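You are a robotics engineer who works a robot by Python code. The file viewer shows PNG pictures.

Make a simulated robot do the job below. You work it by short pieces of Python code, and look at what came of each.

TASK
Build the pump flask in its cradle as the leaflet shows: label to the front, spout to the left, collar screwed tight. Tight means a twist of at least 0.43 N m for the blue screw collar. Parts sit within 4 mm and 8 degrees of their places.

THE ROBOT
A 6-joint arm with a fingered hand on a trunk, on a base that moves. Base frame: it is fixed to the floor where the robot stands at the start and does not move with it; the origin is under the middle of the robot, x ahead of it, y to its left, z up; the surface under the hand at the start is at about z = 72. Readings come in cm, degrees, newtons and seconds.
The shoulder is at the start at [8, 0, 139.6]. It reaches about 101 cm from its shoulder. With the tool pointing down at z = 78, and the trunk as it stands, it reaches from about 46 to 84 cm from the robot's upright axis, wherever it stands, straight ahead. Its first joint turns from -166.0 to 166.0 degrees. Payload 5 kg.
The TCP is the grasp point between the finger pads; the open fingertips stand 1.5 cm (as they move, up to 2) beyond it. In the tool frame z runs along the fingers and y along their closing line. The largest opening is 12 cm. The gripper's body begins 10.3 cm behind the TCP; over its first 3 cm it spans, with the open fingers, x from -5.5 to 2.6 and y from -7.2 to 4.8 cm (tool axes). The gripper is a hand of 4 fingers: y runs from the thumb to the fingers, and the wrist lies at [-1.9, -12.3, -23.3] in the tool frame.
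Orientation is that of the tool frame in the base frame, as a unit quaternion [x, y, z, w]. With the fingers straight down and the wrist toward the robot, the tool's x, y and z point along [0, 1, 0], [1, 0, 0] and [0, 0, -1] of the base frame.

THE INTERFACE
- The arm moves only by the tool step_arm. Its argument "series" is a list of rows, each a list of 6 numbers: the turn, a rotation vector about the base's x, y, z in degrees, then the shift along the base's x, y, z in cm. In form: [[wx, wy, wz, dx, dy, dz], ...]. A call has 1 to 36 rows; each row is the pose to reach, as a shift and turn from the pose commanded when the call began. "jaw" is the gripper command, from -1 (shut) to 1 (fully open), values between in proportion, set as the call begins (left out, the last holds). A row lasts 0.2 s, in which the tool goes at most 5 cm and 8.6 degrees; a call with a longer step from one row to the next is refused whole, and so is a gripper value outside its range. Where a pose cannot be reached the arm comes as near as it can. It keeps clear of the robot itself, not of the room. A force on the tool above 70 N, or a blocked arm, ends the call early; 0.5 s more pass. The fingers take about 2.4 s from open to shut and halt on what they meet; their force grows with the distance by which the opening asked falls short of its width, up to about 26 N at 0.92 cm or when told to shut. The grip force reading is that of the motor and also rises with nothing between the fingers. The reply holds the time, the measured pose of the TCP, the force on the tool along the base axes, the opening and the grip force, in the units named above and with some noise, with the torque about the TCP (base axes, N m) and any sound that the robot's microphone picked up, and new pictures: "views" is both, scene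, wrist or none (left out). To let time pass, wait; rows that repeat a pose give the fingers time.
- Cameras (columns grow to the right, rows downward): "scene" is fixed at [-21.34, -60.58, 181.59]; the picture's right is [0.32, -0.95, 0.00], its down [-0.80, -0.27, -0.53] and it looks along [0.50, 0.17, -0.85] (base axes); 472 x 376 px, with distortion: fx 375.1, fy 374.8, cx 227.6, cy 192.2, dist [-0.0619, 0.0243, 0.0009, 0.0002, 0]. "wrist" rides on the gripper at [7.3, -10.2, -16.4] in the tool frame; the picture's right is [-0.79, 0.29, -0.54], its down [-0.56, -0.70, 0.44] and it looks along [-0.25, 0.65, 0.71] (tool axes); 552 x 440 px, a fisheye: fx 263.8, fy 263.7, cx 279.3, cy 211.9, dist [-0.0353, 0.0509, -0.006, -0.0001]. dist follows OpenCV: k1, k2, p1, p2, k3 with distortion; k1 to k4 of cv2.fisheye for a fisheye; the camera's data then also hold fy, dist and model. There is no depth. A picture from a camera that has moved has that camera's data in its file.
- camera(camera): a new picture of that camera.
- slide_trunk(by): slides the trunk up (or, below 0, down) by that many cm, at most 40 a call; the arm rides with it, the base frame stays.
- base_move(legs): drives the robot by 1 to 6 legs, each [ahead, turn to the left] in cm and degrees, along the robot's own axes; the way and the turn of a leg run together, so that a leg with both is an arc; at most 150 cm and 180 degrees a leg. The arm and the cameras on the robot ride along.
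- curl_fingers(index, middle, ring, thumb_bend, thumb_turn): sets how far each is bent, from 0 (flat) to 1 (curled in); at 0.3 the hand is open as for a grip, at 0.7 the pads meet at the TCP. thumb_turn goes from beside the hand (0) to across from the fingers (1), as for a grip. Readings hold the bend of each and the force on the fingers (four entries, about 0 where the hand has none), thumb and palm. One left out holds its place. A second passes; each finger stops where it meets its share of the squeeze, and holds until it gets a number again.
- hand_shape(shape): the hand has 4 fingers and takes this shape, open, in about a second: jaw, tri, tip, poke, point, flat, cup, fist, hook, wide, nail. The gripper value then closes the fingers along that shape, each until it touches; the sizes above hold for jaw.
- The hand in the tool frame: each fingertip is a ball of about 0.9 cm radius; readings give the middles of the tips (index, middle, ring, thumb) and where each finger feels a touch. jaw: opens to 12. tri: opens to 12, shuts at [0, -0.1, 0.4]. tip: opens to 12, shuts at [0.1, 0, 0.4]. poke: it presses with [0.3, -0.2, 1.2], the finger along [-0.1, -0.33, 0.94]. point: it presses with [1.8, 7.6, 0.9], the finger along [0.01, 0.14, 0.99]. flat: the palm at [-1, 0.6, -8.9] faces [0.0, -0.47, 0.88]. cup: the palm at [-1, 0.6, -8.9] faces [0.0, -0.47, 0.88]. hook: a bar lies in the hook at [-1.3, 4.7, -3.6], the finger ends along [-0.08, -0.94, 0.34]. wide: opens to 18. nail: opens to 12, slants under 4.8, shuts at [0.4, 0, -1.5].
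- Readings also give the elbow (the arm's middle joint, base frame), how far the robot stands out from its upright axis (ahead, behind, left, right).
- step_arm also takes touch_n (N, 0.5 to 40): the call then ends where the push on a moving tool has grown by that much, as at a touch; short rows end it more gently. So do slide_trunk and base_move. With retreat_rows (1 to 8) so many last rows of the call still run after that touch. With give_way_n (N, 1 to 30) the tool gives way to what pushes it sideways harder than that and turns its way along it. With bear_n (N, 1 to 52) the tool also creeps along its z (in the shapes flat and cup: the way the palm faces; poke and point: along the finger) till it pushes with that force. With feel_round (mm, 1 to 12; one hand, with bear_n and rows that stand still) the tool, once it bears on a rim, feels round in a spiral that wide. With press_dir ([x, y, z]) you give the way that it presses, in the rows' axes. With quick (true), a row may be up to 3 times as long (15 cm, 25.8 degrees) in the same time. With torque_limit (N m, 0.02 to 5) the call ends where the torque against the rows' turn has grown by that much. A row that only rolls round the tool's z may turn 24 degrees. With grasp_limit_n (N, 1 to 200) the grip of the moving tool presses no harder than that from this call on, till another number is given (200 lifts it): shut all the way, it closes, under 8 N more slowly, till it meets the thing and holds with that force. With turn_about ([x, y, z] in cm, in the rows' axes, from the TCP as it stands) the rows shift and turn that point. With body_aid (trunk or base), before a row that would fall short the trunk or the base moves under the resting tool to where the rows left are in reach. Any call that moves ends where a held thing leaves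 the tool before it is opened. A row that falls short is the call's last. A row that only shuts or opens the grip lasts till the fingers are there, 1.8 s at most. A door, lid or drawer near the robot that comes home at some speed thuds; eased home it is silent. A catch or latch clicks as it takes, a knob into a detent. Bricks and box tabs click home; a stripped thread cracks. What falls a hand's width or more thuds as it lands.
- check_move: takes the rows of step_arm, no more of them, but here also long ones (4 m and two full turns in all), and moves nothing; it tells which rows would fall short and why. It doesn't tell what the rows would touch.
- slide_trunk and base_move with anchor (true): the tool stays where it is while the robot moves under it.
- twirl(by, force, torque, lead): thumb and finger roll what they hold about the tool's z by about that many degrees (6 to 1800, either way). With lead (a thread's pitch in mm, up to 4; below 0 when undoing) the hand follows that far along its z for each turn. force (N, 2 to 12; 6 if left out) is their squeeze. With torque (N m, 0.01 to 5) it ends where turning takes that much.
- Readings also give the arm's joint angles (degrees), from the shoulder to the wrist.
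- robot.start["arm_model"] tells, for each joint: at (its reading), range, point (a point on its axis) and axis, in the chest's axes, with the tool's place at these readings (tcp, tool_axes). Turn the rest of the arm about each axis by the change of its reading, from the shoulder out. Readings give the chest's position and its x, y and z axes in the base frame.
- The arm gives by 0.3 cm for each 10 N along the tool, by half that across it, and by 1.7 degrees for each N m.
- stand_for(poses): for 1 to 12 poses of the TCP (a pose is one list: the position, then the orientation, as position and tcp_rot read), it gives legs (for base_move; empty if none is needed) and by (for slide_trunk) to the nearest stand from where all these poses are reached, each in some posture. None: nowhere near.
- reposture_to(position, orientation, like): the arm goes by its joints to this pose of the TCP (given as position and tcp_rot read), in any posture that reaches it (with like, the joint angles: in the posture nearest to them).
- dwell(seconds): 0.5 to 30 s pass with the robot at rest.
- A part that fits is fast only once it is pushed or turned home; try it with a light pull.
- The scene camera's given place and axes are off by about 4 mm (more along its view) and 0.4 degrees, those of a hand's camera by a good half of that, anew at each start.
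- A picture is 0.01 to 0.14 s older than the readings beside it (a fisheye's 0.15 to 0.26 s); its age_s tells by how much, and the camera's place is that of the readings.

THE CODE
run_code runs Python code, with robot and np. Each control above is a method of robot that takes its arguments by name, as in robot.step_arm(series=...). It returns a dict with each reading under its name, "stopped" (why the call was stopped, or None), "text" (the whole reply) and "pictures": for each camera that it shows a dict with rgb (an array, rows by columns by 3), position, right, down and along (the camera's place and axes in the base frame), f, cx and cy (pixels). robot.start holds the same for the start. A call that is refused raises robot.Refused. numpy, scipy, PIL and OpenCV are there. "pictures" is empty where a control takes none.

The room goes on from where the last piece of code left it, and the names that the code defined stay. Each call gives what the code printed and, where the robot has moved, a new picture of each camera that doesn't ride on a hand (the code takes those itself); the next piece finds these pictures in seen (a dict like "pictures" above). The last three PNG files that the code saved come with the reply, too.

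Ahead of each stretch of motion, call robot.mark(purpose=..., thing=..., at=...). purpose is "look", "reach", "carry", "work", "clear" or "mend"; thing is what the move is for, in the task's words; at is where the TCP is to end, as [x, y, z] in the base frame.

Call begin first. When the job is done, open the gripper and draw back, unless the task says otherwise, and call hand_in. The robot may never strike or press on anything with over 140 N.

Request:
begin()

```text
The code runs in /workdir/runs/start0.
clock: 0.0
position: [71.41, 3.91, 95.98]
tcp_rot: [0.708, 0.707, 0.0, 0.0]
ft_force: [0.6, -0.1, -0.7]
ft_torque: [0.0, 0.01, -0.01]
gripper_width: 11.98
gripper_force: 0.1
shape: jaw
bend: [0.3, 0.3, 0.3, 0.3, 0.97]
finger forces: [0.0, 0.0, 0.1, 0.0, 0.0, 0.1]
fingertips: [[0.74, 6.78, 0.38], [-1.39, 6.92, 0.5], [-3.56, 6.9, 0.1], [0.03, -6.89, 0.11]]
joint angles: [-2.2, 24.5, 0.0, 98.3, -1.3, -85.8, 1.8]
elbow: [28.36, 0.66, 104.21]
trunk travel left (down, up): [-67.5, 16.5]
robot x, y, heading: [0.12, -0.14, 0.1]
stands out: [80.5, 29.6, 33.8, 33.8]
chest position: [0.1, -0.12, 139.53]
chest axes: [[1.0, 0.0, -0.0001], [0.0, 1.0, 0.0], [0.0001, 0.0, 1.0]]
at 0 s; pictures: scene
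```

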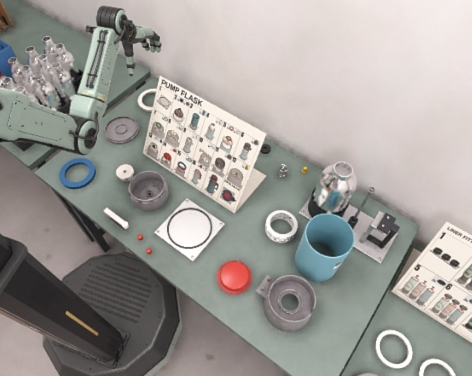

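```python
import cv2, json
from PIL import Image
print({k:v for k,v in robot.start.items() if k not in('pictures','text')})
s=robot.camera(camera='scene'); w=robot.camera(camera='wrist')
print(s.keys()); print({k:v for k,v in s['pictures']['scene'].items() if k!='rgb'})
print({k:v for k,v in w['pictures']['wrist'].items() if k!='rgb'})
def up(img,k,name,box=None):
    if box: img=img[box[1]:box[3],box[0]:box[2]]
    Image.fromarray(cv2.resize(np.ascontiguousarray(img),None,fx=k,fy=k,interpolation=cv2.INTER_CUBIC)).save(name)
up(s['pictures']['scene']['rgb'],3,'a.png')
up(w['pictures']['wrist']['rgb'],2.5,'b.png')
up(s['pictures']['scene']['rgb'],8,'c.png',(130,65,280,220))
```

```text
{'stopped': None, 'clock': 0.0, 'position': [71.41, 3.91, 95.98], 'tcp_rot': [0.708, 0.707, 0.0, 0.0], 'ft_force': [0.6, -0.1, -0.7], 'ft_torque': [0.0, 0.01, -0.01], 'gripper_width': 11.98, 'gripper_force': 0.1, 'shape': 'jaw', 'bend': [0.3, 0.3, 0.3, 0.3, 0.97], 'finger forces': [0.0, 0.0, 0.1, 0.0, 0.0, 0.1], 'fingertips': [[0.74, 6.78, 0.38], [-1.39, 6.92, 0.5], [-3.56, 6.9, 0.1], [0.03, -6.89, 0.11]], 'joint angles': [-2.2, 24.5, 0.0, 98.3, -1.3, -85.8, 1.8], 'elbow': [28.36, 0.66, 104.21], 'trunk travel left (down, up)': [-67.5, 16.5], 'robot x, y, heading': [0.12, -0.14, 0.1], 'stands out': [80.5, 29.6, 33.8, 33.8], 'chest position': [0.1, -0.12, 139.53], 'chest axes': [[1.0, 0.0, -0.0001], [0.0, 1.0, 0.0], [0.0001, 0.0, 1.0]], 'arm_model': {'at': [-2.17, 24.52, 0.0, 98.25, -1.31, -85.79, 1.83], 'range': [[-164.0, 164.0], [-66.0, 124.0], [0.0, 0.0], [2.0, 147.0], [-164.0, 164.0], [-115.0, 115.0], [-172.0, 172.0]], 'point': [[7.99, 0.0, 10.51], [7.99, 0.0, 0.01], [13.05, 0.19, -11.1], [28.4, 0.77, -35.42], [39.63, 1.2, -32.79], [59.04, 1.93, -20.28], [63.26, 1.94, -25.87]], 'axis': [[0.0001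, 0.0, -1.0], [0.0379, -0.9993, 0.0], [0.0, 0.0, 0.0], [0.0379, -0.9993, 0.0], [0.8401, 0.0319, 0.5414], [0.0255, -0.9995, 0.0192], [0.6019, 0.0001, -0.7985]], 'slides': [False, False, False, False, False, False, False], 'tcp': [71.34, 3.88, -43.57], 'tool_axes': [[-0.0001, 1.0, 0.0], [1.0, 0.0001, 0.0002], [0.0002, 0.0, -1.0]]}}
dict_keys(['stopped', 'text', 'taken', 'pictures'])
{'position': array([-21.34, -60.58, 181.59]), 'right': array([ 0.3232, -0.9463,  0.    ]), 'down': array([-0.8047, -0.2748, -0.5262]), 'along': array([ 0.498 ,  0.1701, -0.8503]), 'f': 375.1, 'cx': 227.6, 'cy': 192.2, 'fy': 374.8, 'dist': array([-0.0619,  0.0243,  0.0009,  0.0002,  0.    ]), 'model': 'radial', 'age_s': 0.039}
{'position': array([ 61.2 ,  11.26, 112.31]), 'right': array([ 0.2874, -0.7897,  0.5419]), 'down': array([-0.7014, -0.5588, -0.4424]), 'along': array([ 0.6522, -0.2529, -0.7146]), 'f': 263.8, 'cx': 279.3, 'cy': 211.9, 'fy': 263.7, 'dist': array([-0.0353,  0.0509, -0.006 , -0.0001]), 'model': 'fisheye', 'age_s': 0.203}
at 0 s; pictures: a.png, b.png, c.png
```

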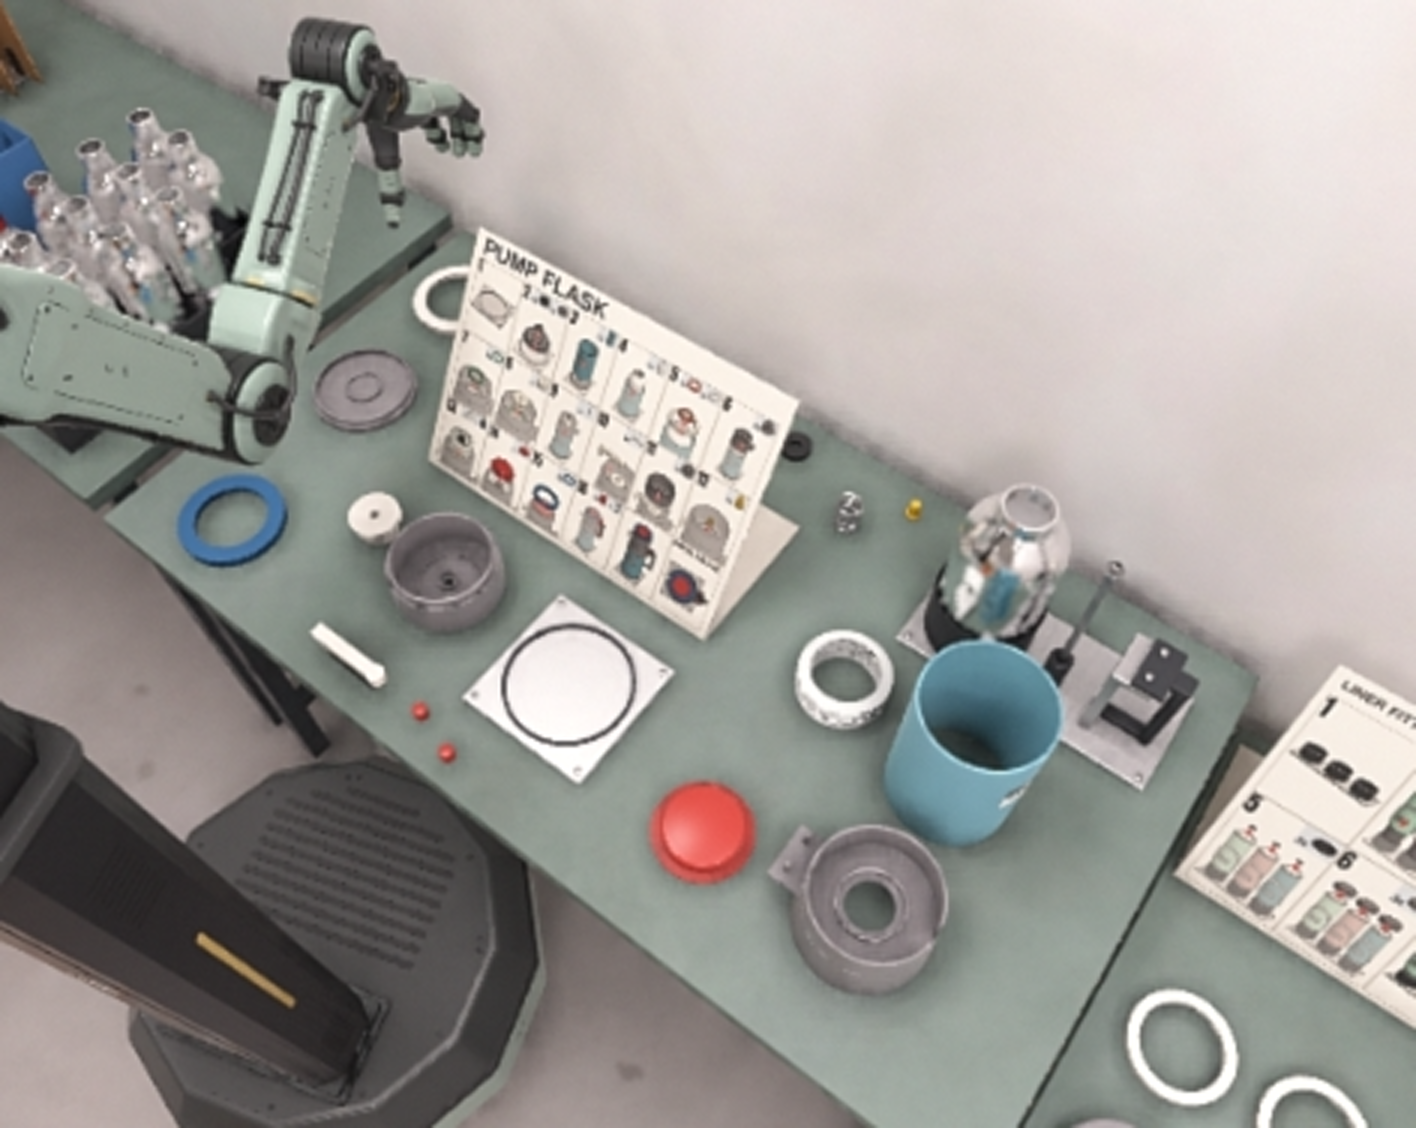

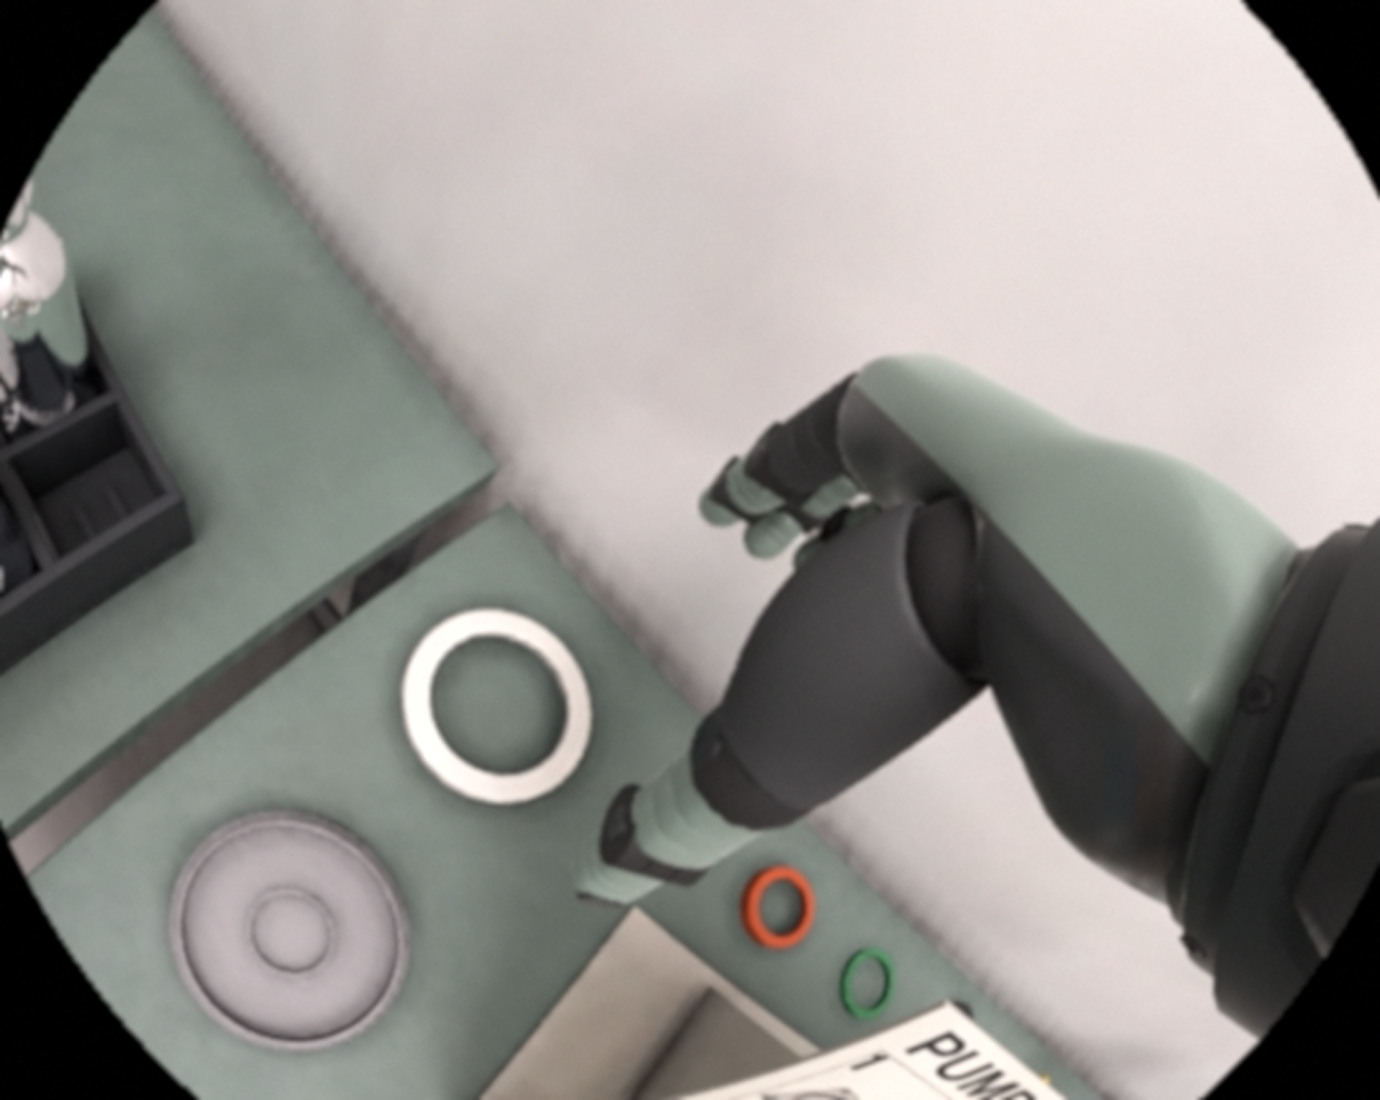

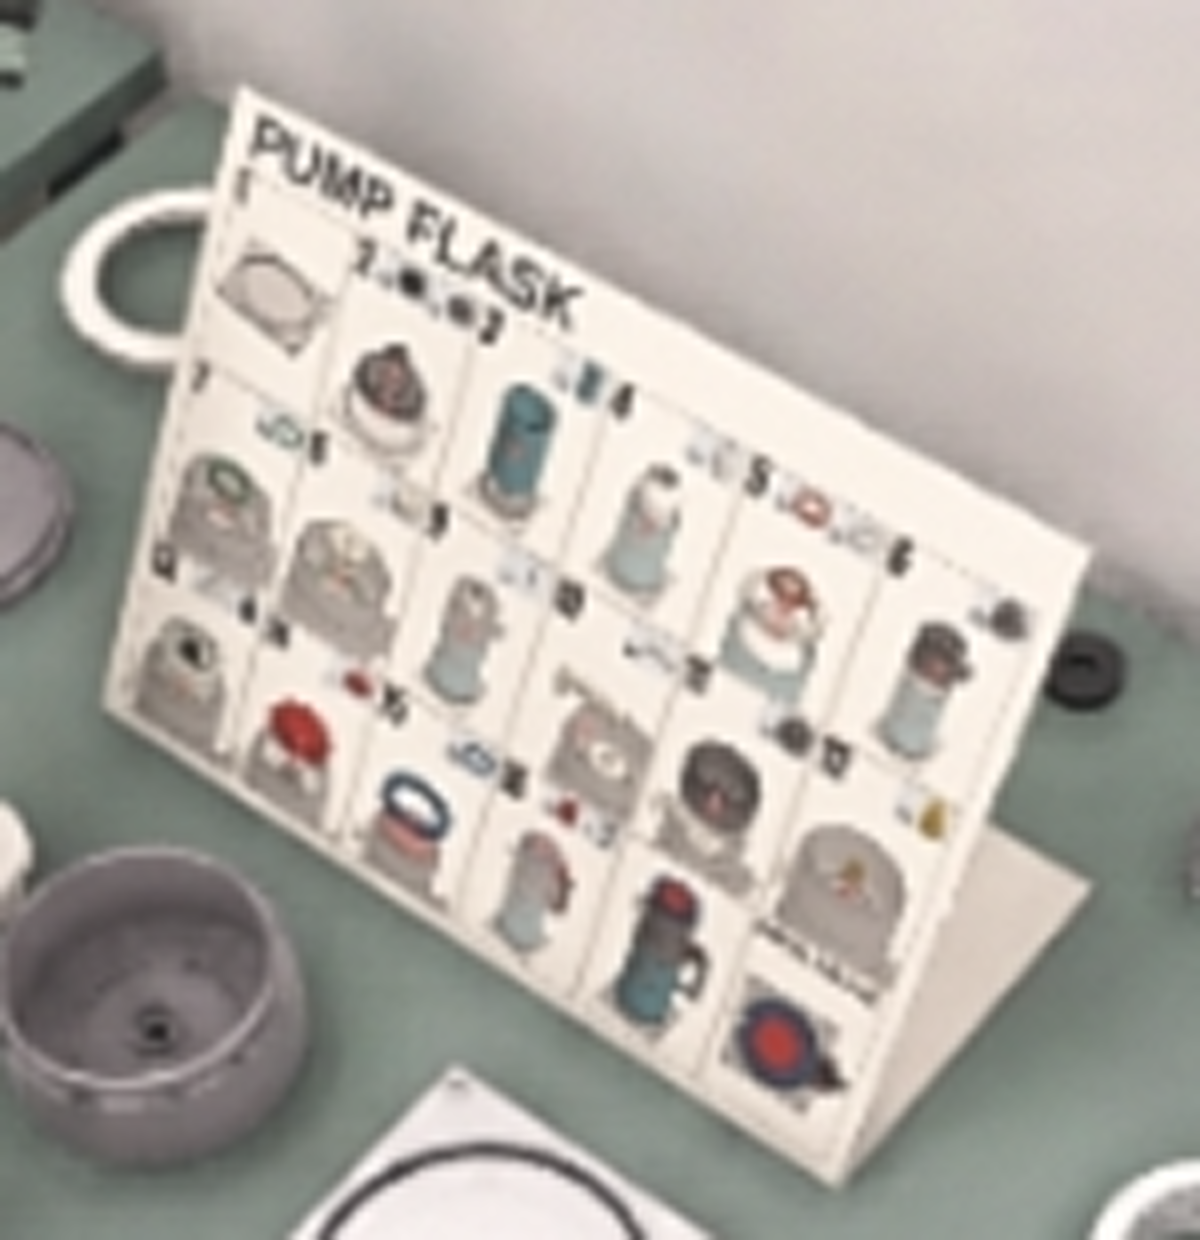

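```python
from scipy.spatial.transform import Rotation as Rot
from scipy.optimize import least_squares
np.set_printoptions(precision=2,suppress=True,linewidth=160)
def camR(c):
    M=np.array([c['right'],c['down'],c['along']],float)
    u,_,vt=np.linalg.svd(M); return u@vt
def proj(c,P):
    P=np.asarray(P,float); sh=P.shape[:-1]; Q=(P.reshape(-1,3)-c['position'])@camR(c).T
    d=c['dist']
    if c['model']=='fisheye':
        r=np.hypot(Q[:,0],Q[:,1]); th=np.arctan2(r,Q[:,2]); t2=th*th
        td=th*(1+d[0]*t2+d[1]*t2**2+d[2]*t2**3+d[3]*t2**4)
        x=td*Q[:,0]/np.maximum(r,1e-9); y=td*Q[:,1]/np.maximum(r,1e-9)
    else:
        a=Q[:,0]/Q[:,2]; b=Q[:,1]/Q[:,2]; r2=a*a+b*b; k=1+d[0]*r2+d[1]*r2**2+d[4]*r2**3
        x=a*k+2*d[2]*a*b+d[3]*(r2+2*a*a); y=b*k+d[2]*(r2+2*b*b)+2*d[3]*a*b
    return np.stack([c['f']*x+c['cx'],c['fy']*y+c['cy']],-1).reshape(sh+(2,))
def ray(c,uv):
    uv=np.asarray(uv,float).reshape(-1,2); d=c['dist']
    x=(uv[:,0]-c['cx'])/c['f']; y=(uv[:,1]-c['cy'])/c['fy']
    if c['model']=='fisheye':
        td=np.hypot(x,y); th=td.copy()
        for _ in range(30):
            t2=th*th; th=td/(1+d[0]*t2+d[1]*t2**2+d[2]*t2**3+d[3]*t2**4)
        s_=np.sin(th)/np.maximum(td,1e-9); D=np.stack([x*s_,y*s_,np.cos(th)],-1)
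    else:
        a,b=x.copy(),y.copy()
        for _ in range(30):
            r2=a*a+b*b; k=1+d[0]*r2+d[1]*r2**2+d[4]*r2**3
            a,b=(x-(2*d[2]*a*b+d[3]*(r2+2*a*a)))/k,(y-(d[2]*(r2+2*b*b)+2*d[3]*a*b))/k
        D=np.stack([a,b,np.ones_like(a)],-1); D/=np.linalg.norm(D,axis=1)[:,None]
    return D@camR(c)
def onz(c,uv,z):
    D=ray(c,uv); t=(z-c['position'][2])/D[:,2]; P=c['position']+D*t[:,None]
    return P[0] if np.ndim(uv)==1 else P
def tri(obs):
    A=np.zeros((3,3));b=np.zeros(3)
    for c,uv in obs:
        d=ray(c,uv)[0]; M=np.eye(3)-np.outer(d,d); A+=M; b+=M@c['position']
    P=np.linalg.solve(A,b)
    return P,[float(np.round(np.linalg.norm(proj(c,P)-uv),2)) for c,uv in obs]
def snap(cam,n=8):
    L=[robot.camera(camera=cam)['pictures'][cam] for _ in range(n)]
    c=dict(L[-1]); c['rgb']=np.mean([l['rgb'].astype(np.float32) for l in L[-max(1,n-1):]],0)
    for k in('position','right','down','along'): c[k]=np.mean([l[k] for l in L],0)
    return c
def u8(a): return np.clip(a,0,255).astype(np.uint8)
def sharp(a,s=1.0,k=1.0):
    a=a.astype(np.float32); return a+k*(a-cv2.GaussianBlur(a,(0,0),s))
def crop(c,box,k,name,sh=0.8,grid=10,marks=None,gain=1):
    img=sharp(c['rgb'],1.0,sh)*gain
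    x0,y0,x1,y1=[int(v) for v in box]
    U,V=np.meshgrid(x0+(np.arange(int((x1-x0)*k)))/k,y0+(np.arange(int((y1-y0)*k)))/k)
    o=u8(cv2.remap(img,U.astype(np.float32),V.astype(np.float32),cv2.INTER_CUBIC)).copy()
    if grid:
        for x in range(-(-x0//grid)*grid,x1,grid):
            cv2.line(o,(int((x-x0)*k),0),(int((x-x0)*k),8),(255,255,0),1); cv2.putText(o,str(x),(int((x-x0)*k)-10,20),0,0.4,(255,255,0),1)
        for y in range(-(-y0//grid)*grid,y1,grid):
            cv2.line(o,(0,int((y-y0)*k)),(8,int((y-y0)*k)),(255,255,0),1); cv2.putText(o,str(y),(10,int((y-y0)*k)+4),0,0.4,(255,255,0),1)
    if marks is not None:
        for P in marks:
            for p in proj(c,np.asarray(P,float).reshape(-1,3)):
                if abs(p).max()<3000: cv2.circle(o,(int(round((p[0]-x0)*k)),int(round((p[1]-y0)*k))),1,(255,0,255),-1)
    if name: Image.fromarray(o).save(name)
    return o
def ortho(c,z,xr,yr,ppc,name,grid=5,sh=0.8,gain=1):
    # up = +x, left = +y
    X=xr[1]-np.arange(int((xr[1]-xr[0])*ppc))/ppc; Y=yr[1]-np.arange(int((yr[1]-yr[0])*ppc))/ppc
    YY,XX=np.meshgrid(Y,X); uv=proj(c,np.stack([XX,YY,np.full_like(XX,z)],-1)).astype(np.float32)
    o=u8(cv2.remap(sharp(c['rgb'],1,sh)*gain,uv[...,0],uv[...,1],cv2.INTER_CUBIC)).copy()
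    if grid:
        ov=o.copy()
        for x in np.arange(np.ceil(xr[0]/grid)*grid,xr[1],grid):
            r=int(round((xr[1]-x)*ppc)); cv2.line(ov,(0,r),(o.shape[1],r),(255,255,0),1); cv2.putText(o,'%g'%x,(2,r-2),0,0.45,(0,0,255),1);cv2.putText(ov,'%g'%x,(2,r-2),0,0.45,(0,0,255),1)
        for y in np.arange(np.ceil(yr[0]/grid)*grid,yr[1],grid):
            q=int(round((yr[1]-y)*ppc)); cv2.line(ov,(q,0),(q,o.shape[0]),(255,255,0),1); cv2.putText(o,'%g'%y,(q+2,12),0,0.45,(0,0,255),1);cv2.putText(ov,'%g'%y,(q+2,12),0,0.45,(0,0,255),1)
        o=cv2.addWeighted(o,0.72,ov,0.28,0)
    if name: Image.fromarray(o).save(name)
    return o
S0=snap('scene',16); W0=snap('wrist',10)
ortho(S0,72,(5,95),(-110,35),10,'a.png')
crop(S0,(250,140,420,340),7,'b.png')
crop(S0,(50,100,260,280),6.5,'c.png')
```

```text
at 0 s; pictures: a.png, b.png, c.png
```

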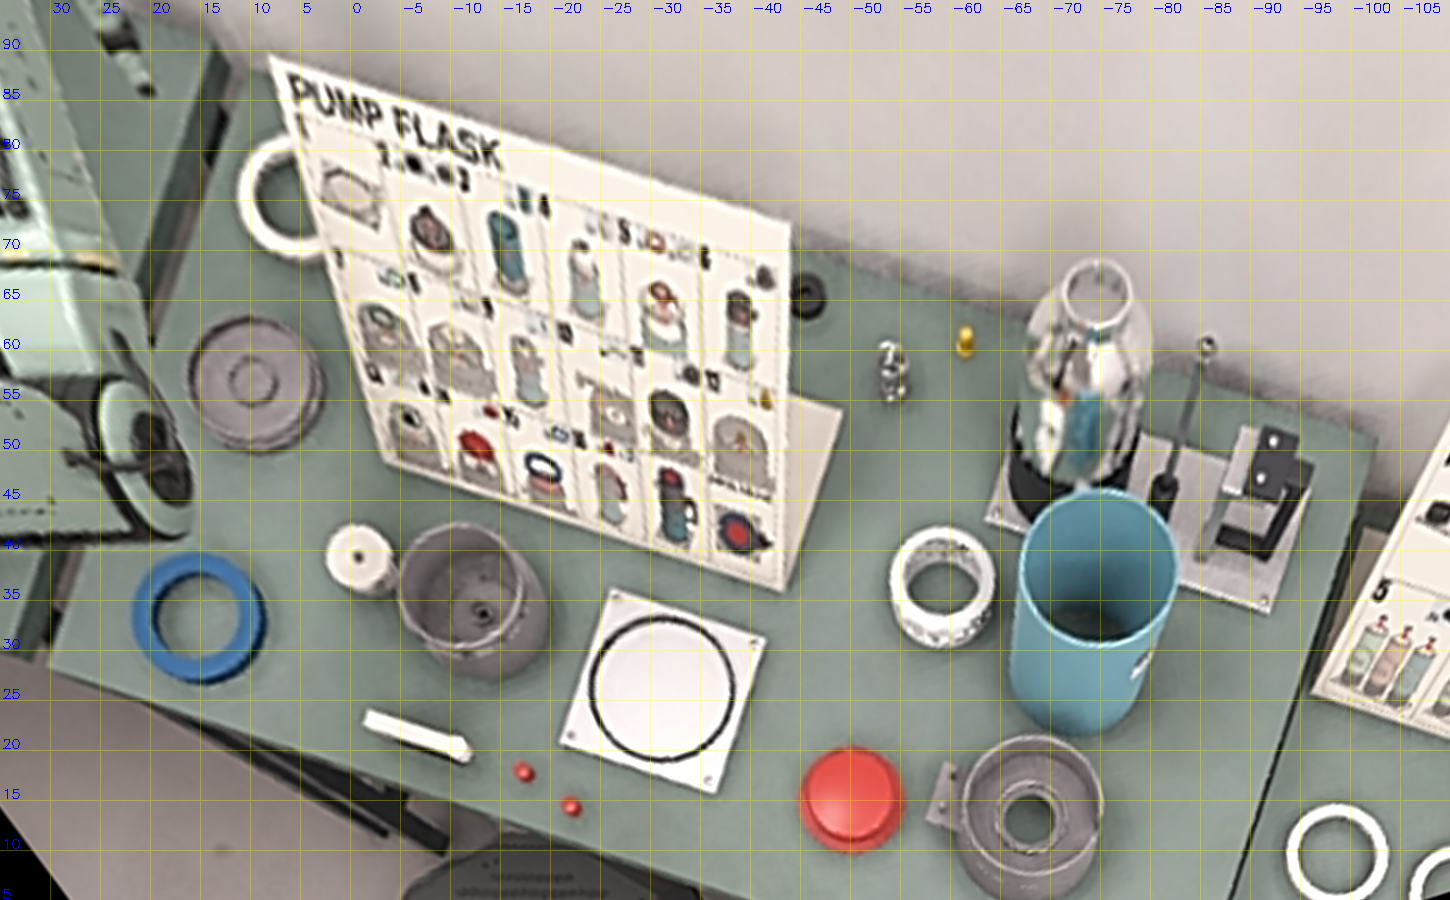

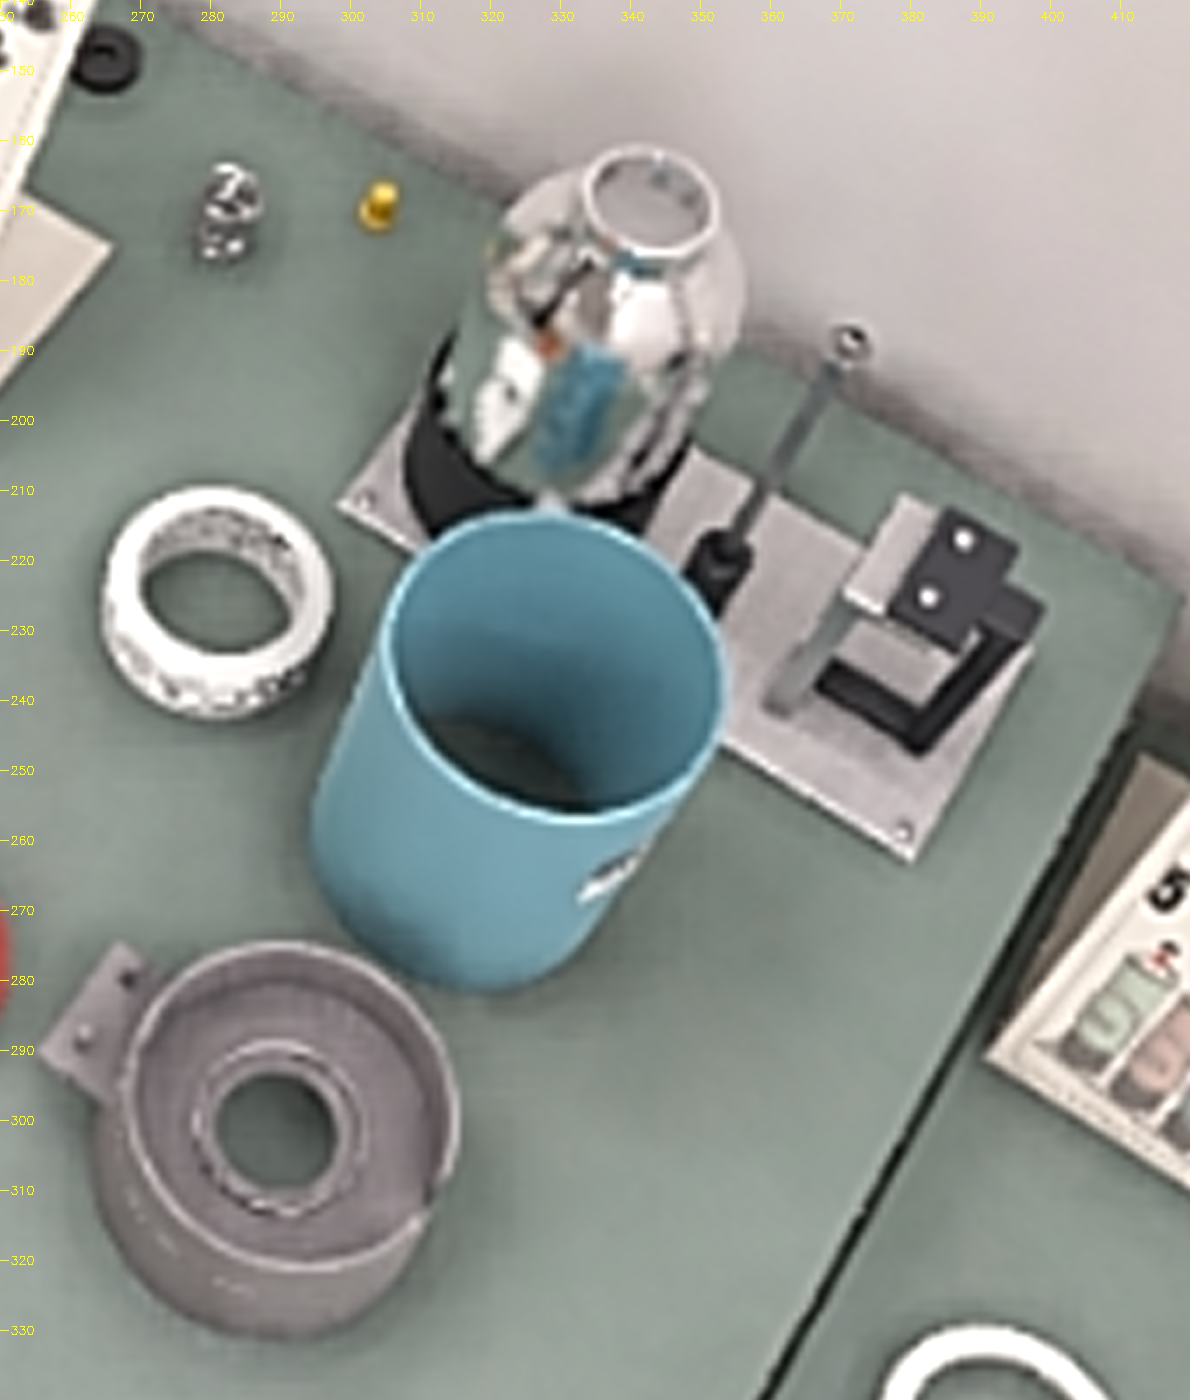

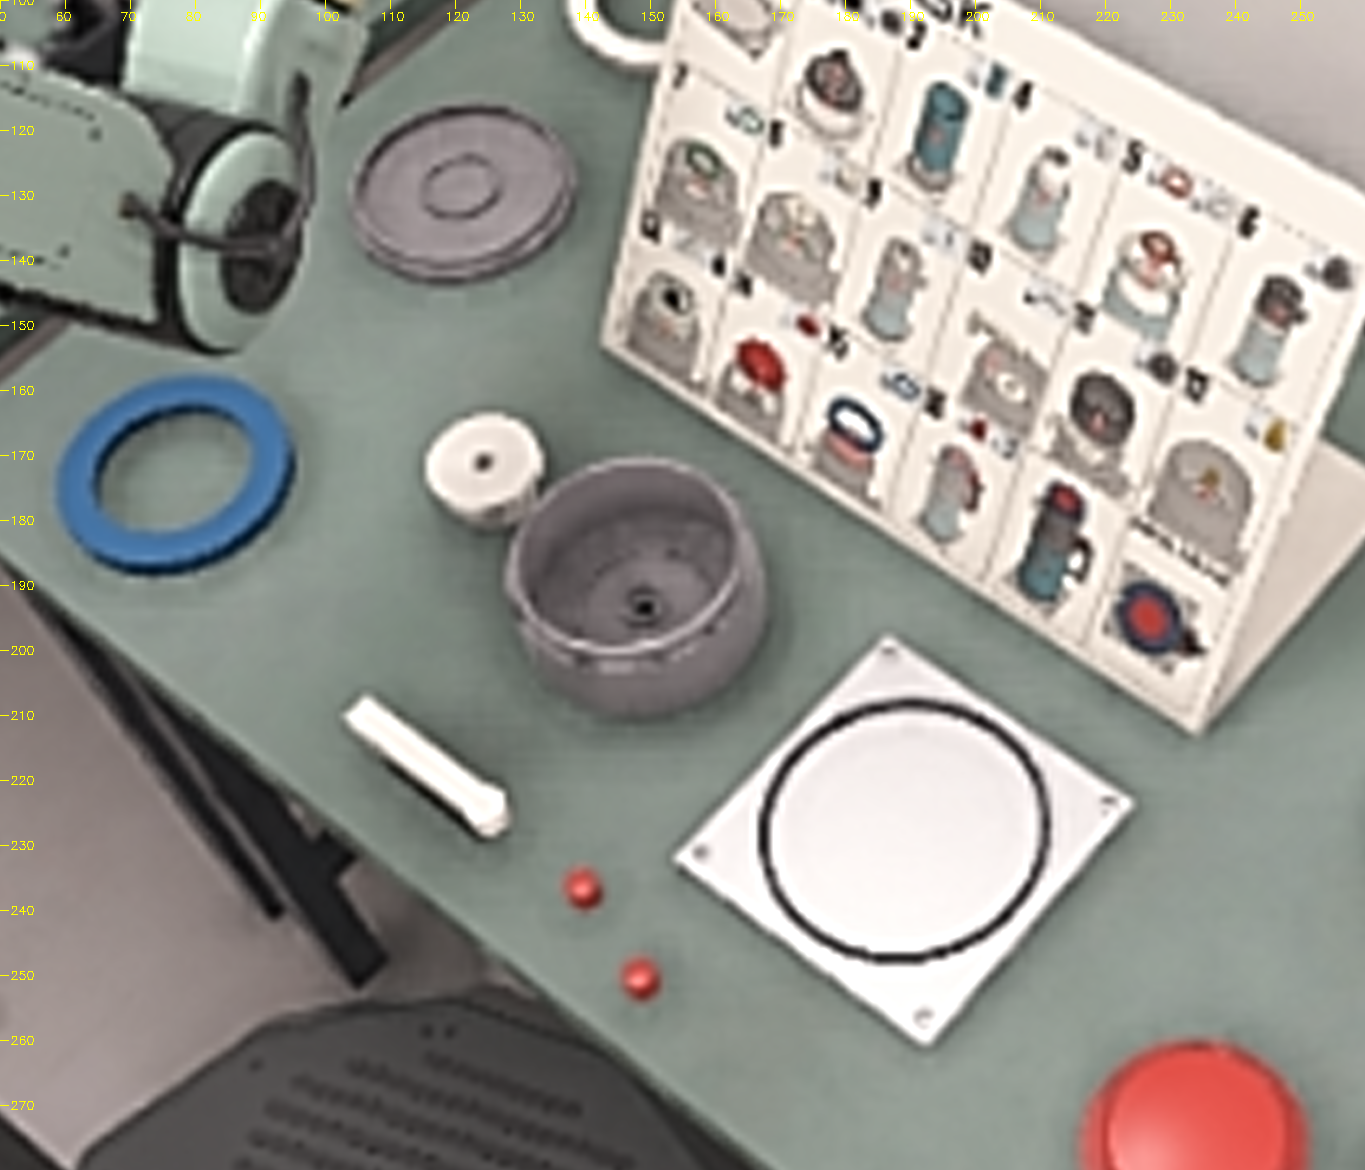

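```python
AM=robot.start['arm_model']
JP=np.array(AM['point']);JA=np.array(AM['axis']);J0=np.array(AM['at']);JR=np.array(AM['range'])
IDX=[0,1,3,4,5,6]
TA=np.array(AM['tool_axes']).T
def rodr(a,t):
    a=a/np.linalg.norm(a);K=np.array([[0,-a[2],a[1]],[a[2],0,-a[0]],[-a[1],a[0],0]])
    return np.eye(3)+np.sin(t)*K+(1-np.cos(t))*K@K
def fk(q):
    R=np.eye(3);t=np.zeros(3);pts=[];axs=[]
    for i in IDX:
        pts.append(R@JP[i]+t);axs.append(R@JA[i])
        Ri=rodr(JA[i],np.radians(q[i]-J0[i])); ti=JP[i]-Ri@JP[i]
        t=R@ti+t;R=R@Ri
    return R@np.array(AM['tcp'])+t,R@TA,np.array(pts),np.array(axs)
print(fk(np.zeros(7)))
crop(W0,(0,180,440,440),3.2,'a.png',grid=20)
ortho(W0,72,(45,95),(-35,30),20,'b.png')
for n,uv in dict(tl=(160.2,75.8),tr=(266.3,133.5),bl=(142.7,153.3),br=(234.3,213)).items(): print(n,onz(S0,uv,72),onz(S0,uv,98))
print(tri([(S0,(160.2,75.8)),(W0,(378.5,400.5))]))
print(tri([(S0,(121,128.8)),(W0,(116.5,372.3))]))
```

```text
(array([   3.81,    1.94, -100.68]), array([[-0. ,  0.8, -0.6],
       [ 1. ,  0. , -0. ],
       [ 0. , -0.6, -0.8]]), array([[  7.99,   0.  ,  10.51],
       [  7.99,   0.  ,   0.01],
       [ 11.87,  -0.  , -40.7 ],
       [  8.  ,   0.  , -51.57],
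       [  8.  ,  -0.01, -74.68],
       [  8.01,   0.  , -81.68]]), array([[ 0.,  0., -1.],
       [ 0., -1., -0.],
       [ 0., -1., -0.],
       [ 0.,  0., -1.],
       [ 0., -1.,  0.],
       [ 0.,  0., -1.]]))
tl [89.22  7.8  72.  ] [62.99 -8.43 98.  ]
tr [ 72.56 -44.11  72.  ] [ 50.28 -48.02  98.  ]
bl [48.71 -3.57 72.  ] [ 32.09 -17.09  98.  ]
br [ 35.86 -43.39  72.  ] [ 22.29 -47.47  98.  ]
(array([63.46, -8.24, 97.71]), [0.42, 1.63])
(array([56.82,  9.81, 71.95]), [0.25, 0.66])
at 0 s; pictures: a.png, b.png
```

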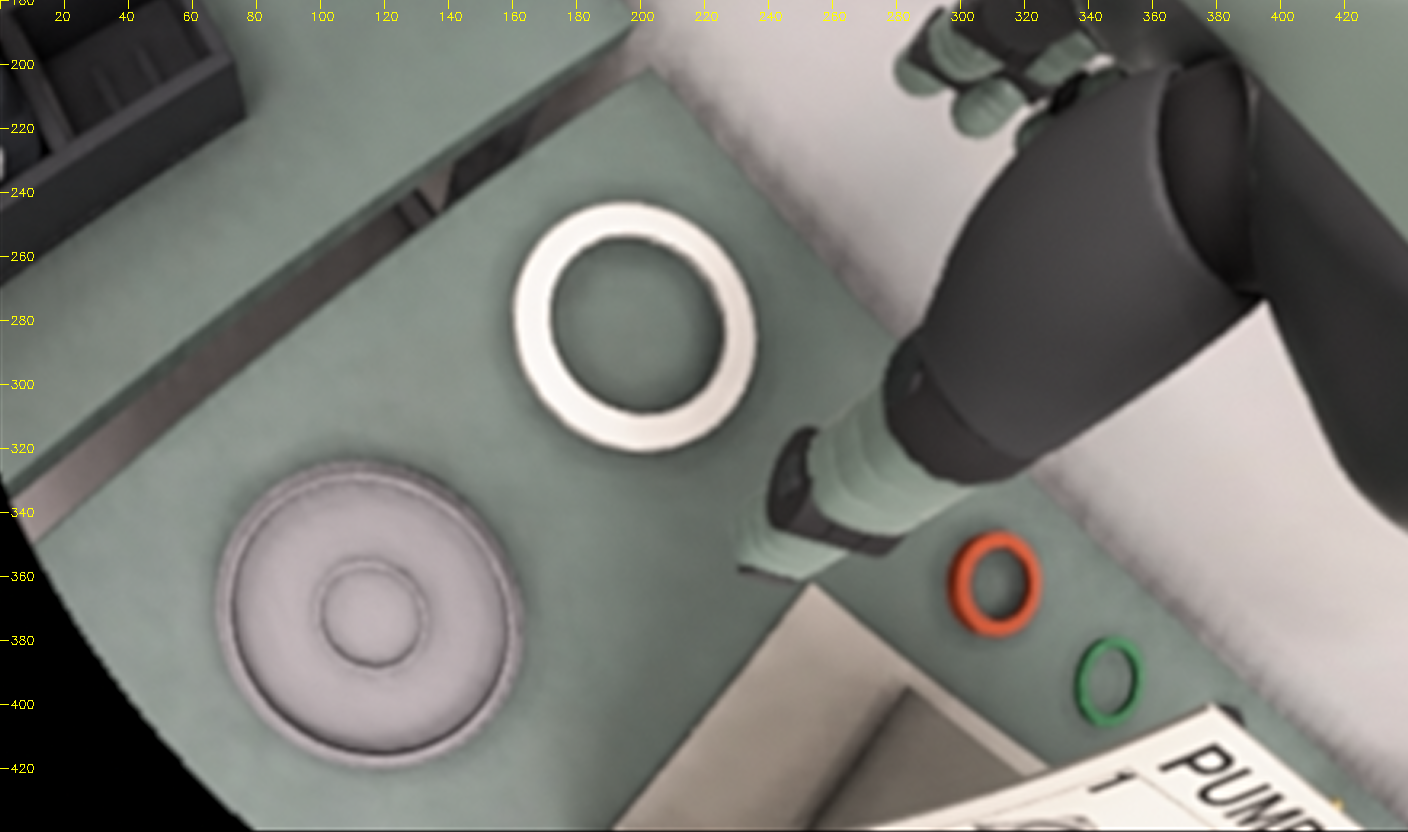

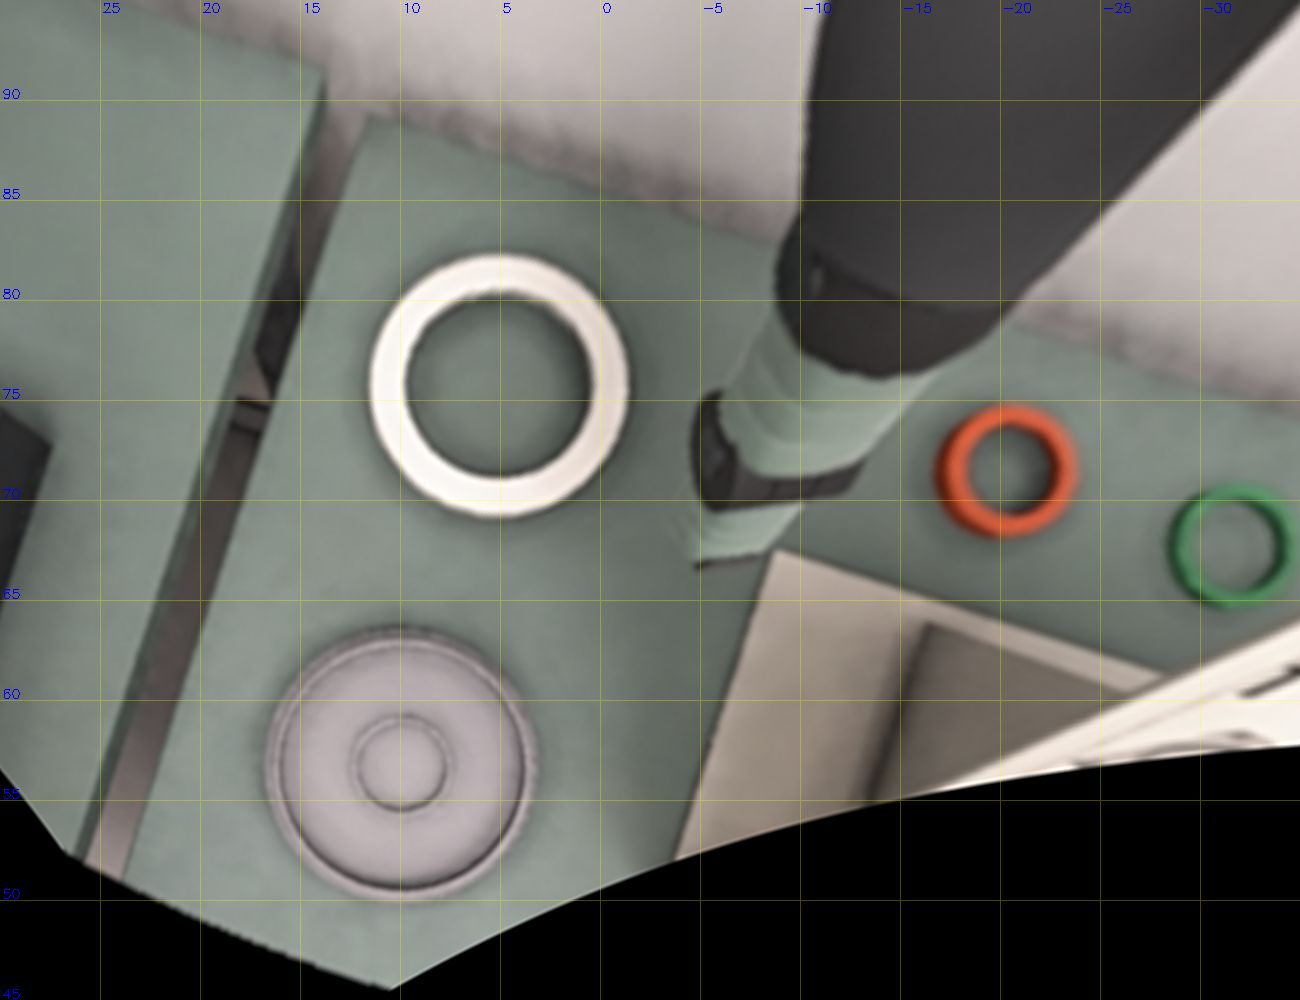

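```python
TH=np.radians(-18.0)
RT=np.array([[np.cos(TH),-np.sin(TH),0],[np.sin(TH),np.cos(TH),0],[0,0,1]])
def T2B(p): return np.asarray(p,float)@RT.T
def B2T(p): return np.asarray(p,float)@RT
def toT(c):
    d=dict(c)
    for k in('position','right','down','along'): d[k]=B2T(c[k])
    return d
_snap=snap
def snapT(cam,n=8): return toT(_snap(cam,n))
S=toT(S0);W=toT(W0)
ortho(S,72,(5,90),(-95,50),10,'a.png')
ortho(S,0,(-40,70),(-70,70),8,'b.png',grid=10,gain=1.6)
ortho(S,22,(-40,50),(-60,60),9,'c.png',grid=10,gain=1.8)
L=[robot.camera(camera='wrist') for _ in range(6)]
for l in L: print(l['pictures']['wrist']['position'],l['pictures']['wrist']['along'].tolist(),l['taken'])
print(L[0]['text'])
```

```text
[ 61.2   11.26 112.31] [0.6522, -0.2529, -0.7146] 
[ 61.2   11.26 112.31] [0.6522, -0.2529, -0.7146] 
[ 61.2   11.26 112.31] [0.6522, -0.2529, -0.7146] 
[ 61.2   11.26 112.31] [0.6522, -0.2529, -0.7146] 
[ 61.2   11.26 112.31] [0.6522, -0.2529, -0.7146] 
[ 61.2   11.26 112.31] [0.6522, -0.2529, -0.7146] 
taken
at 0 s; pictures: a.png, b.png, c.png
```

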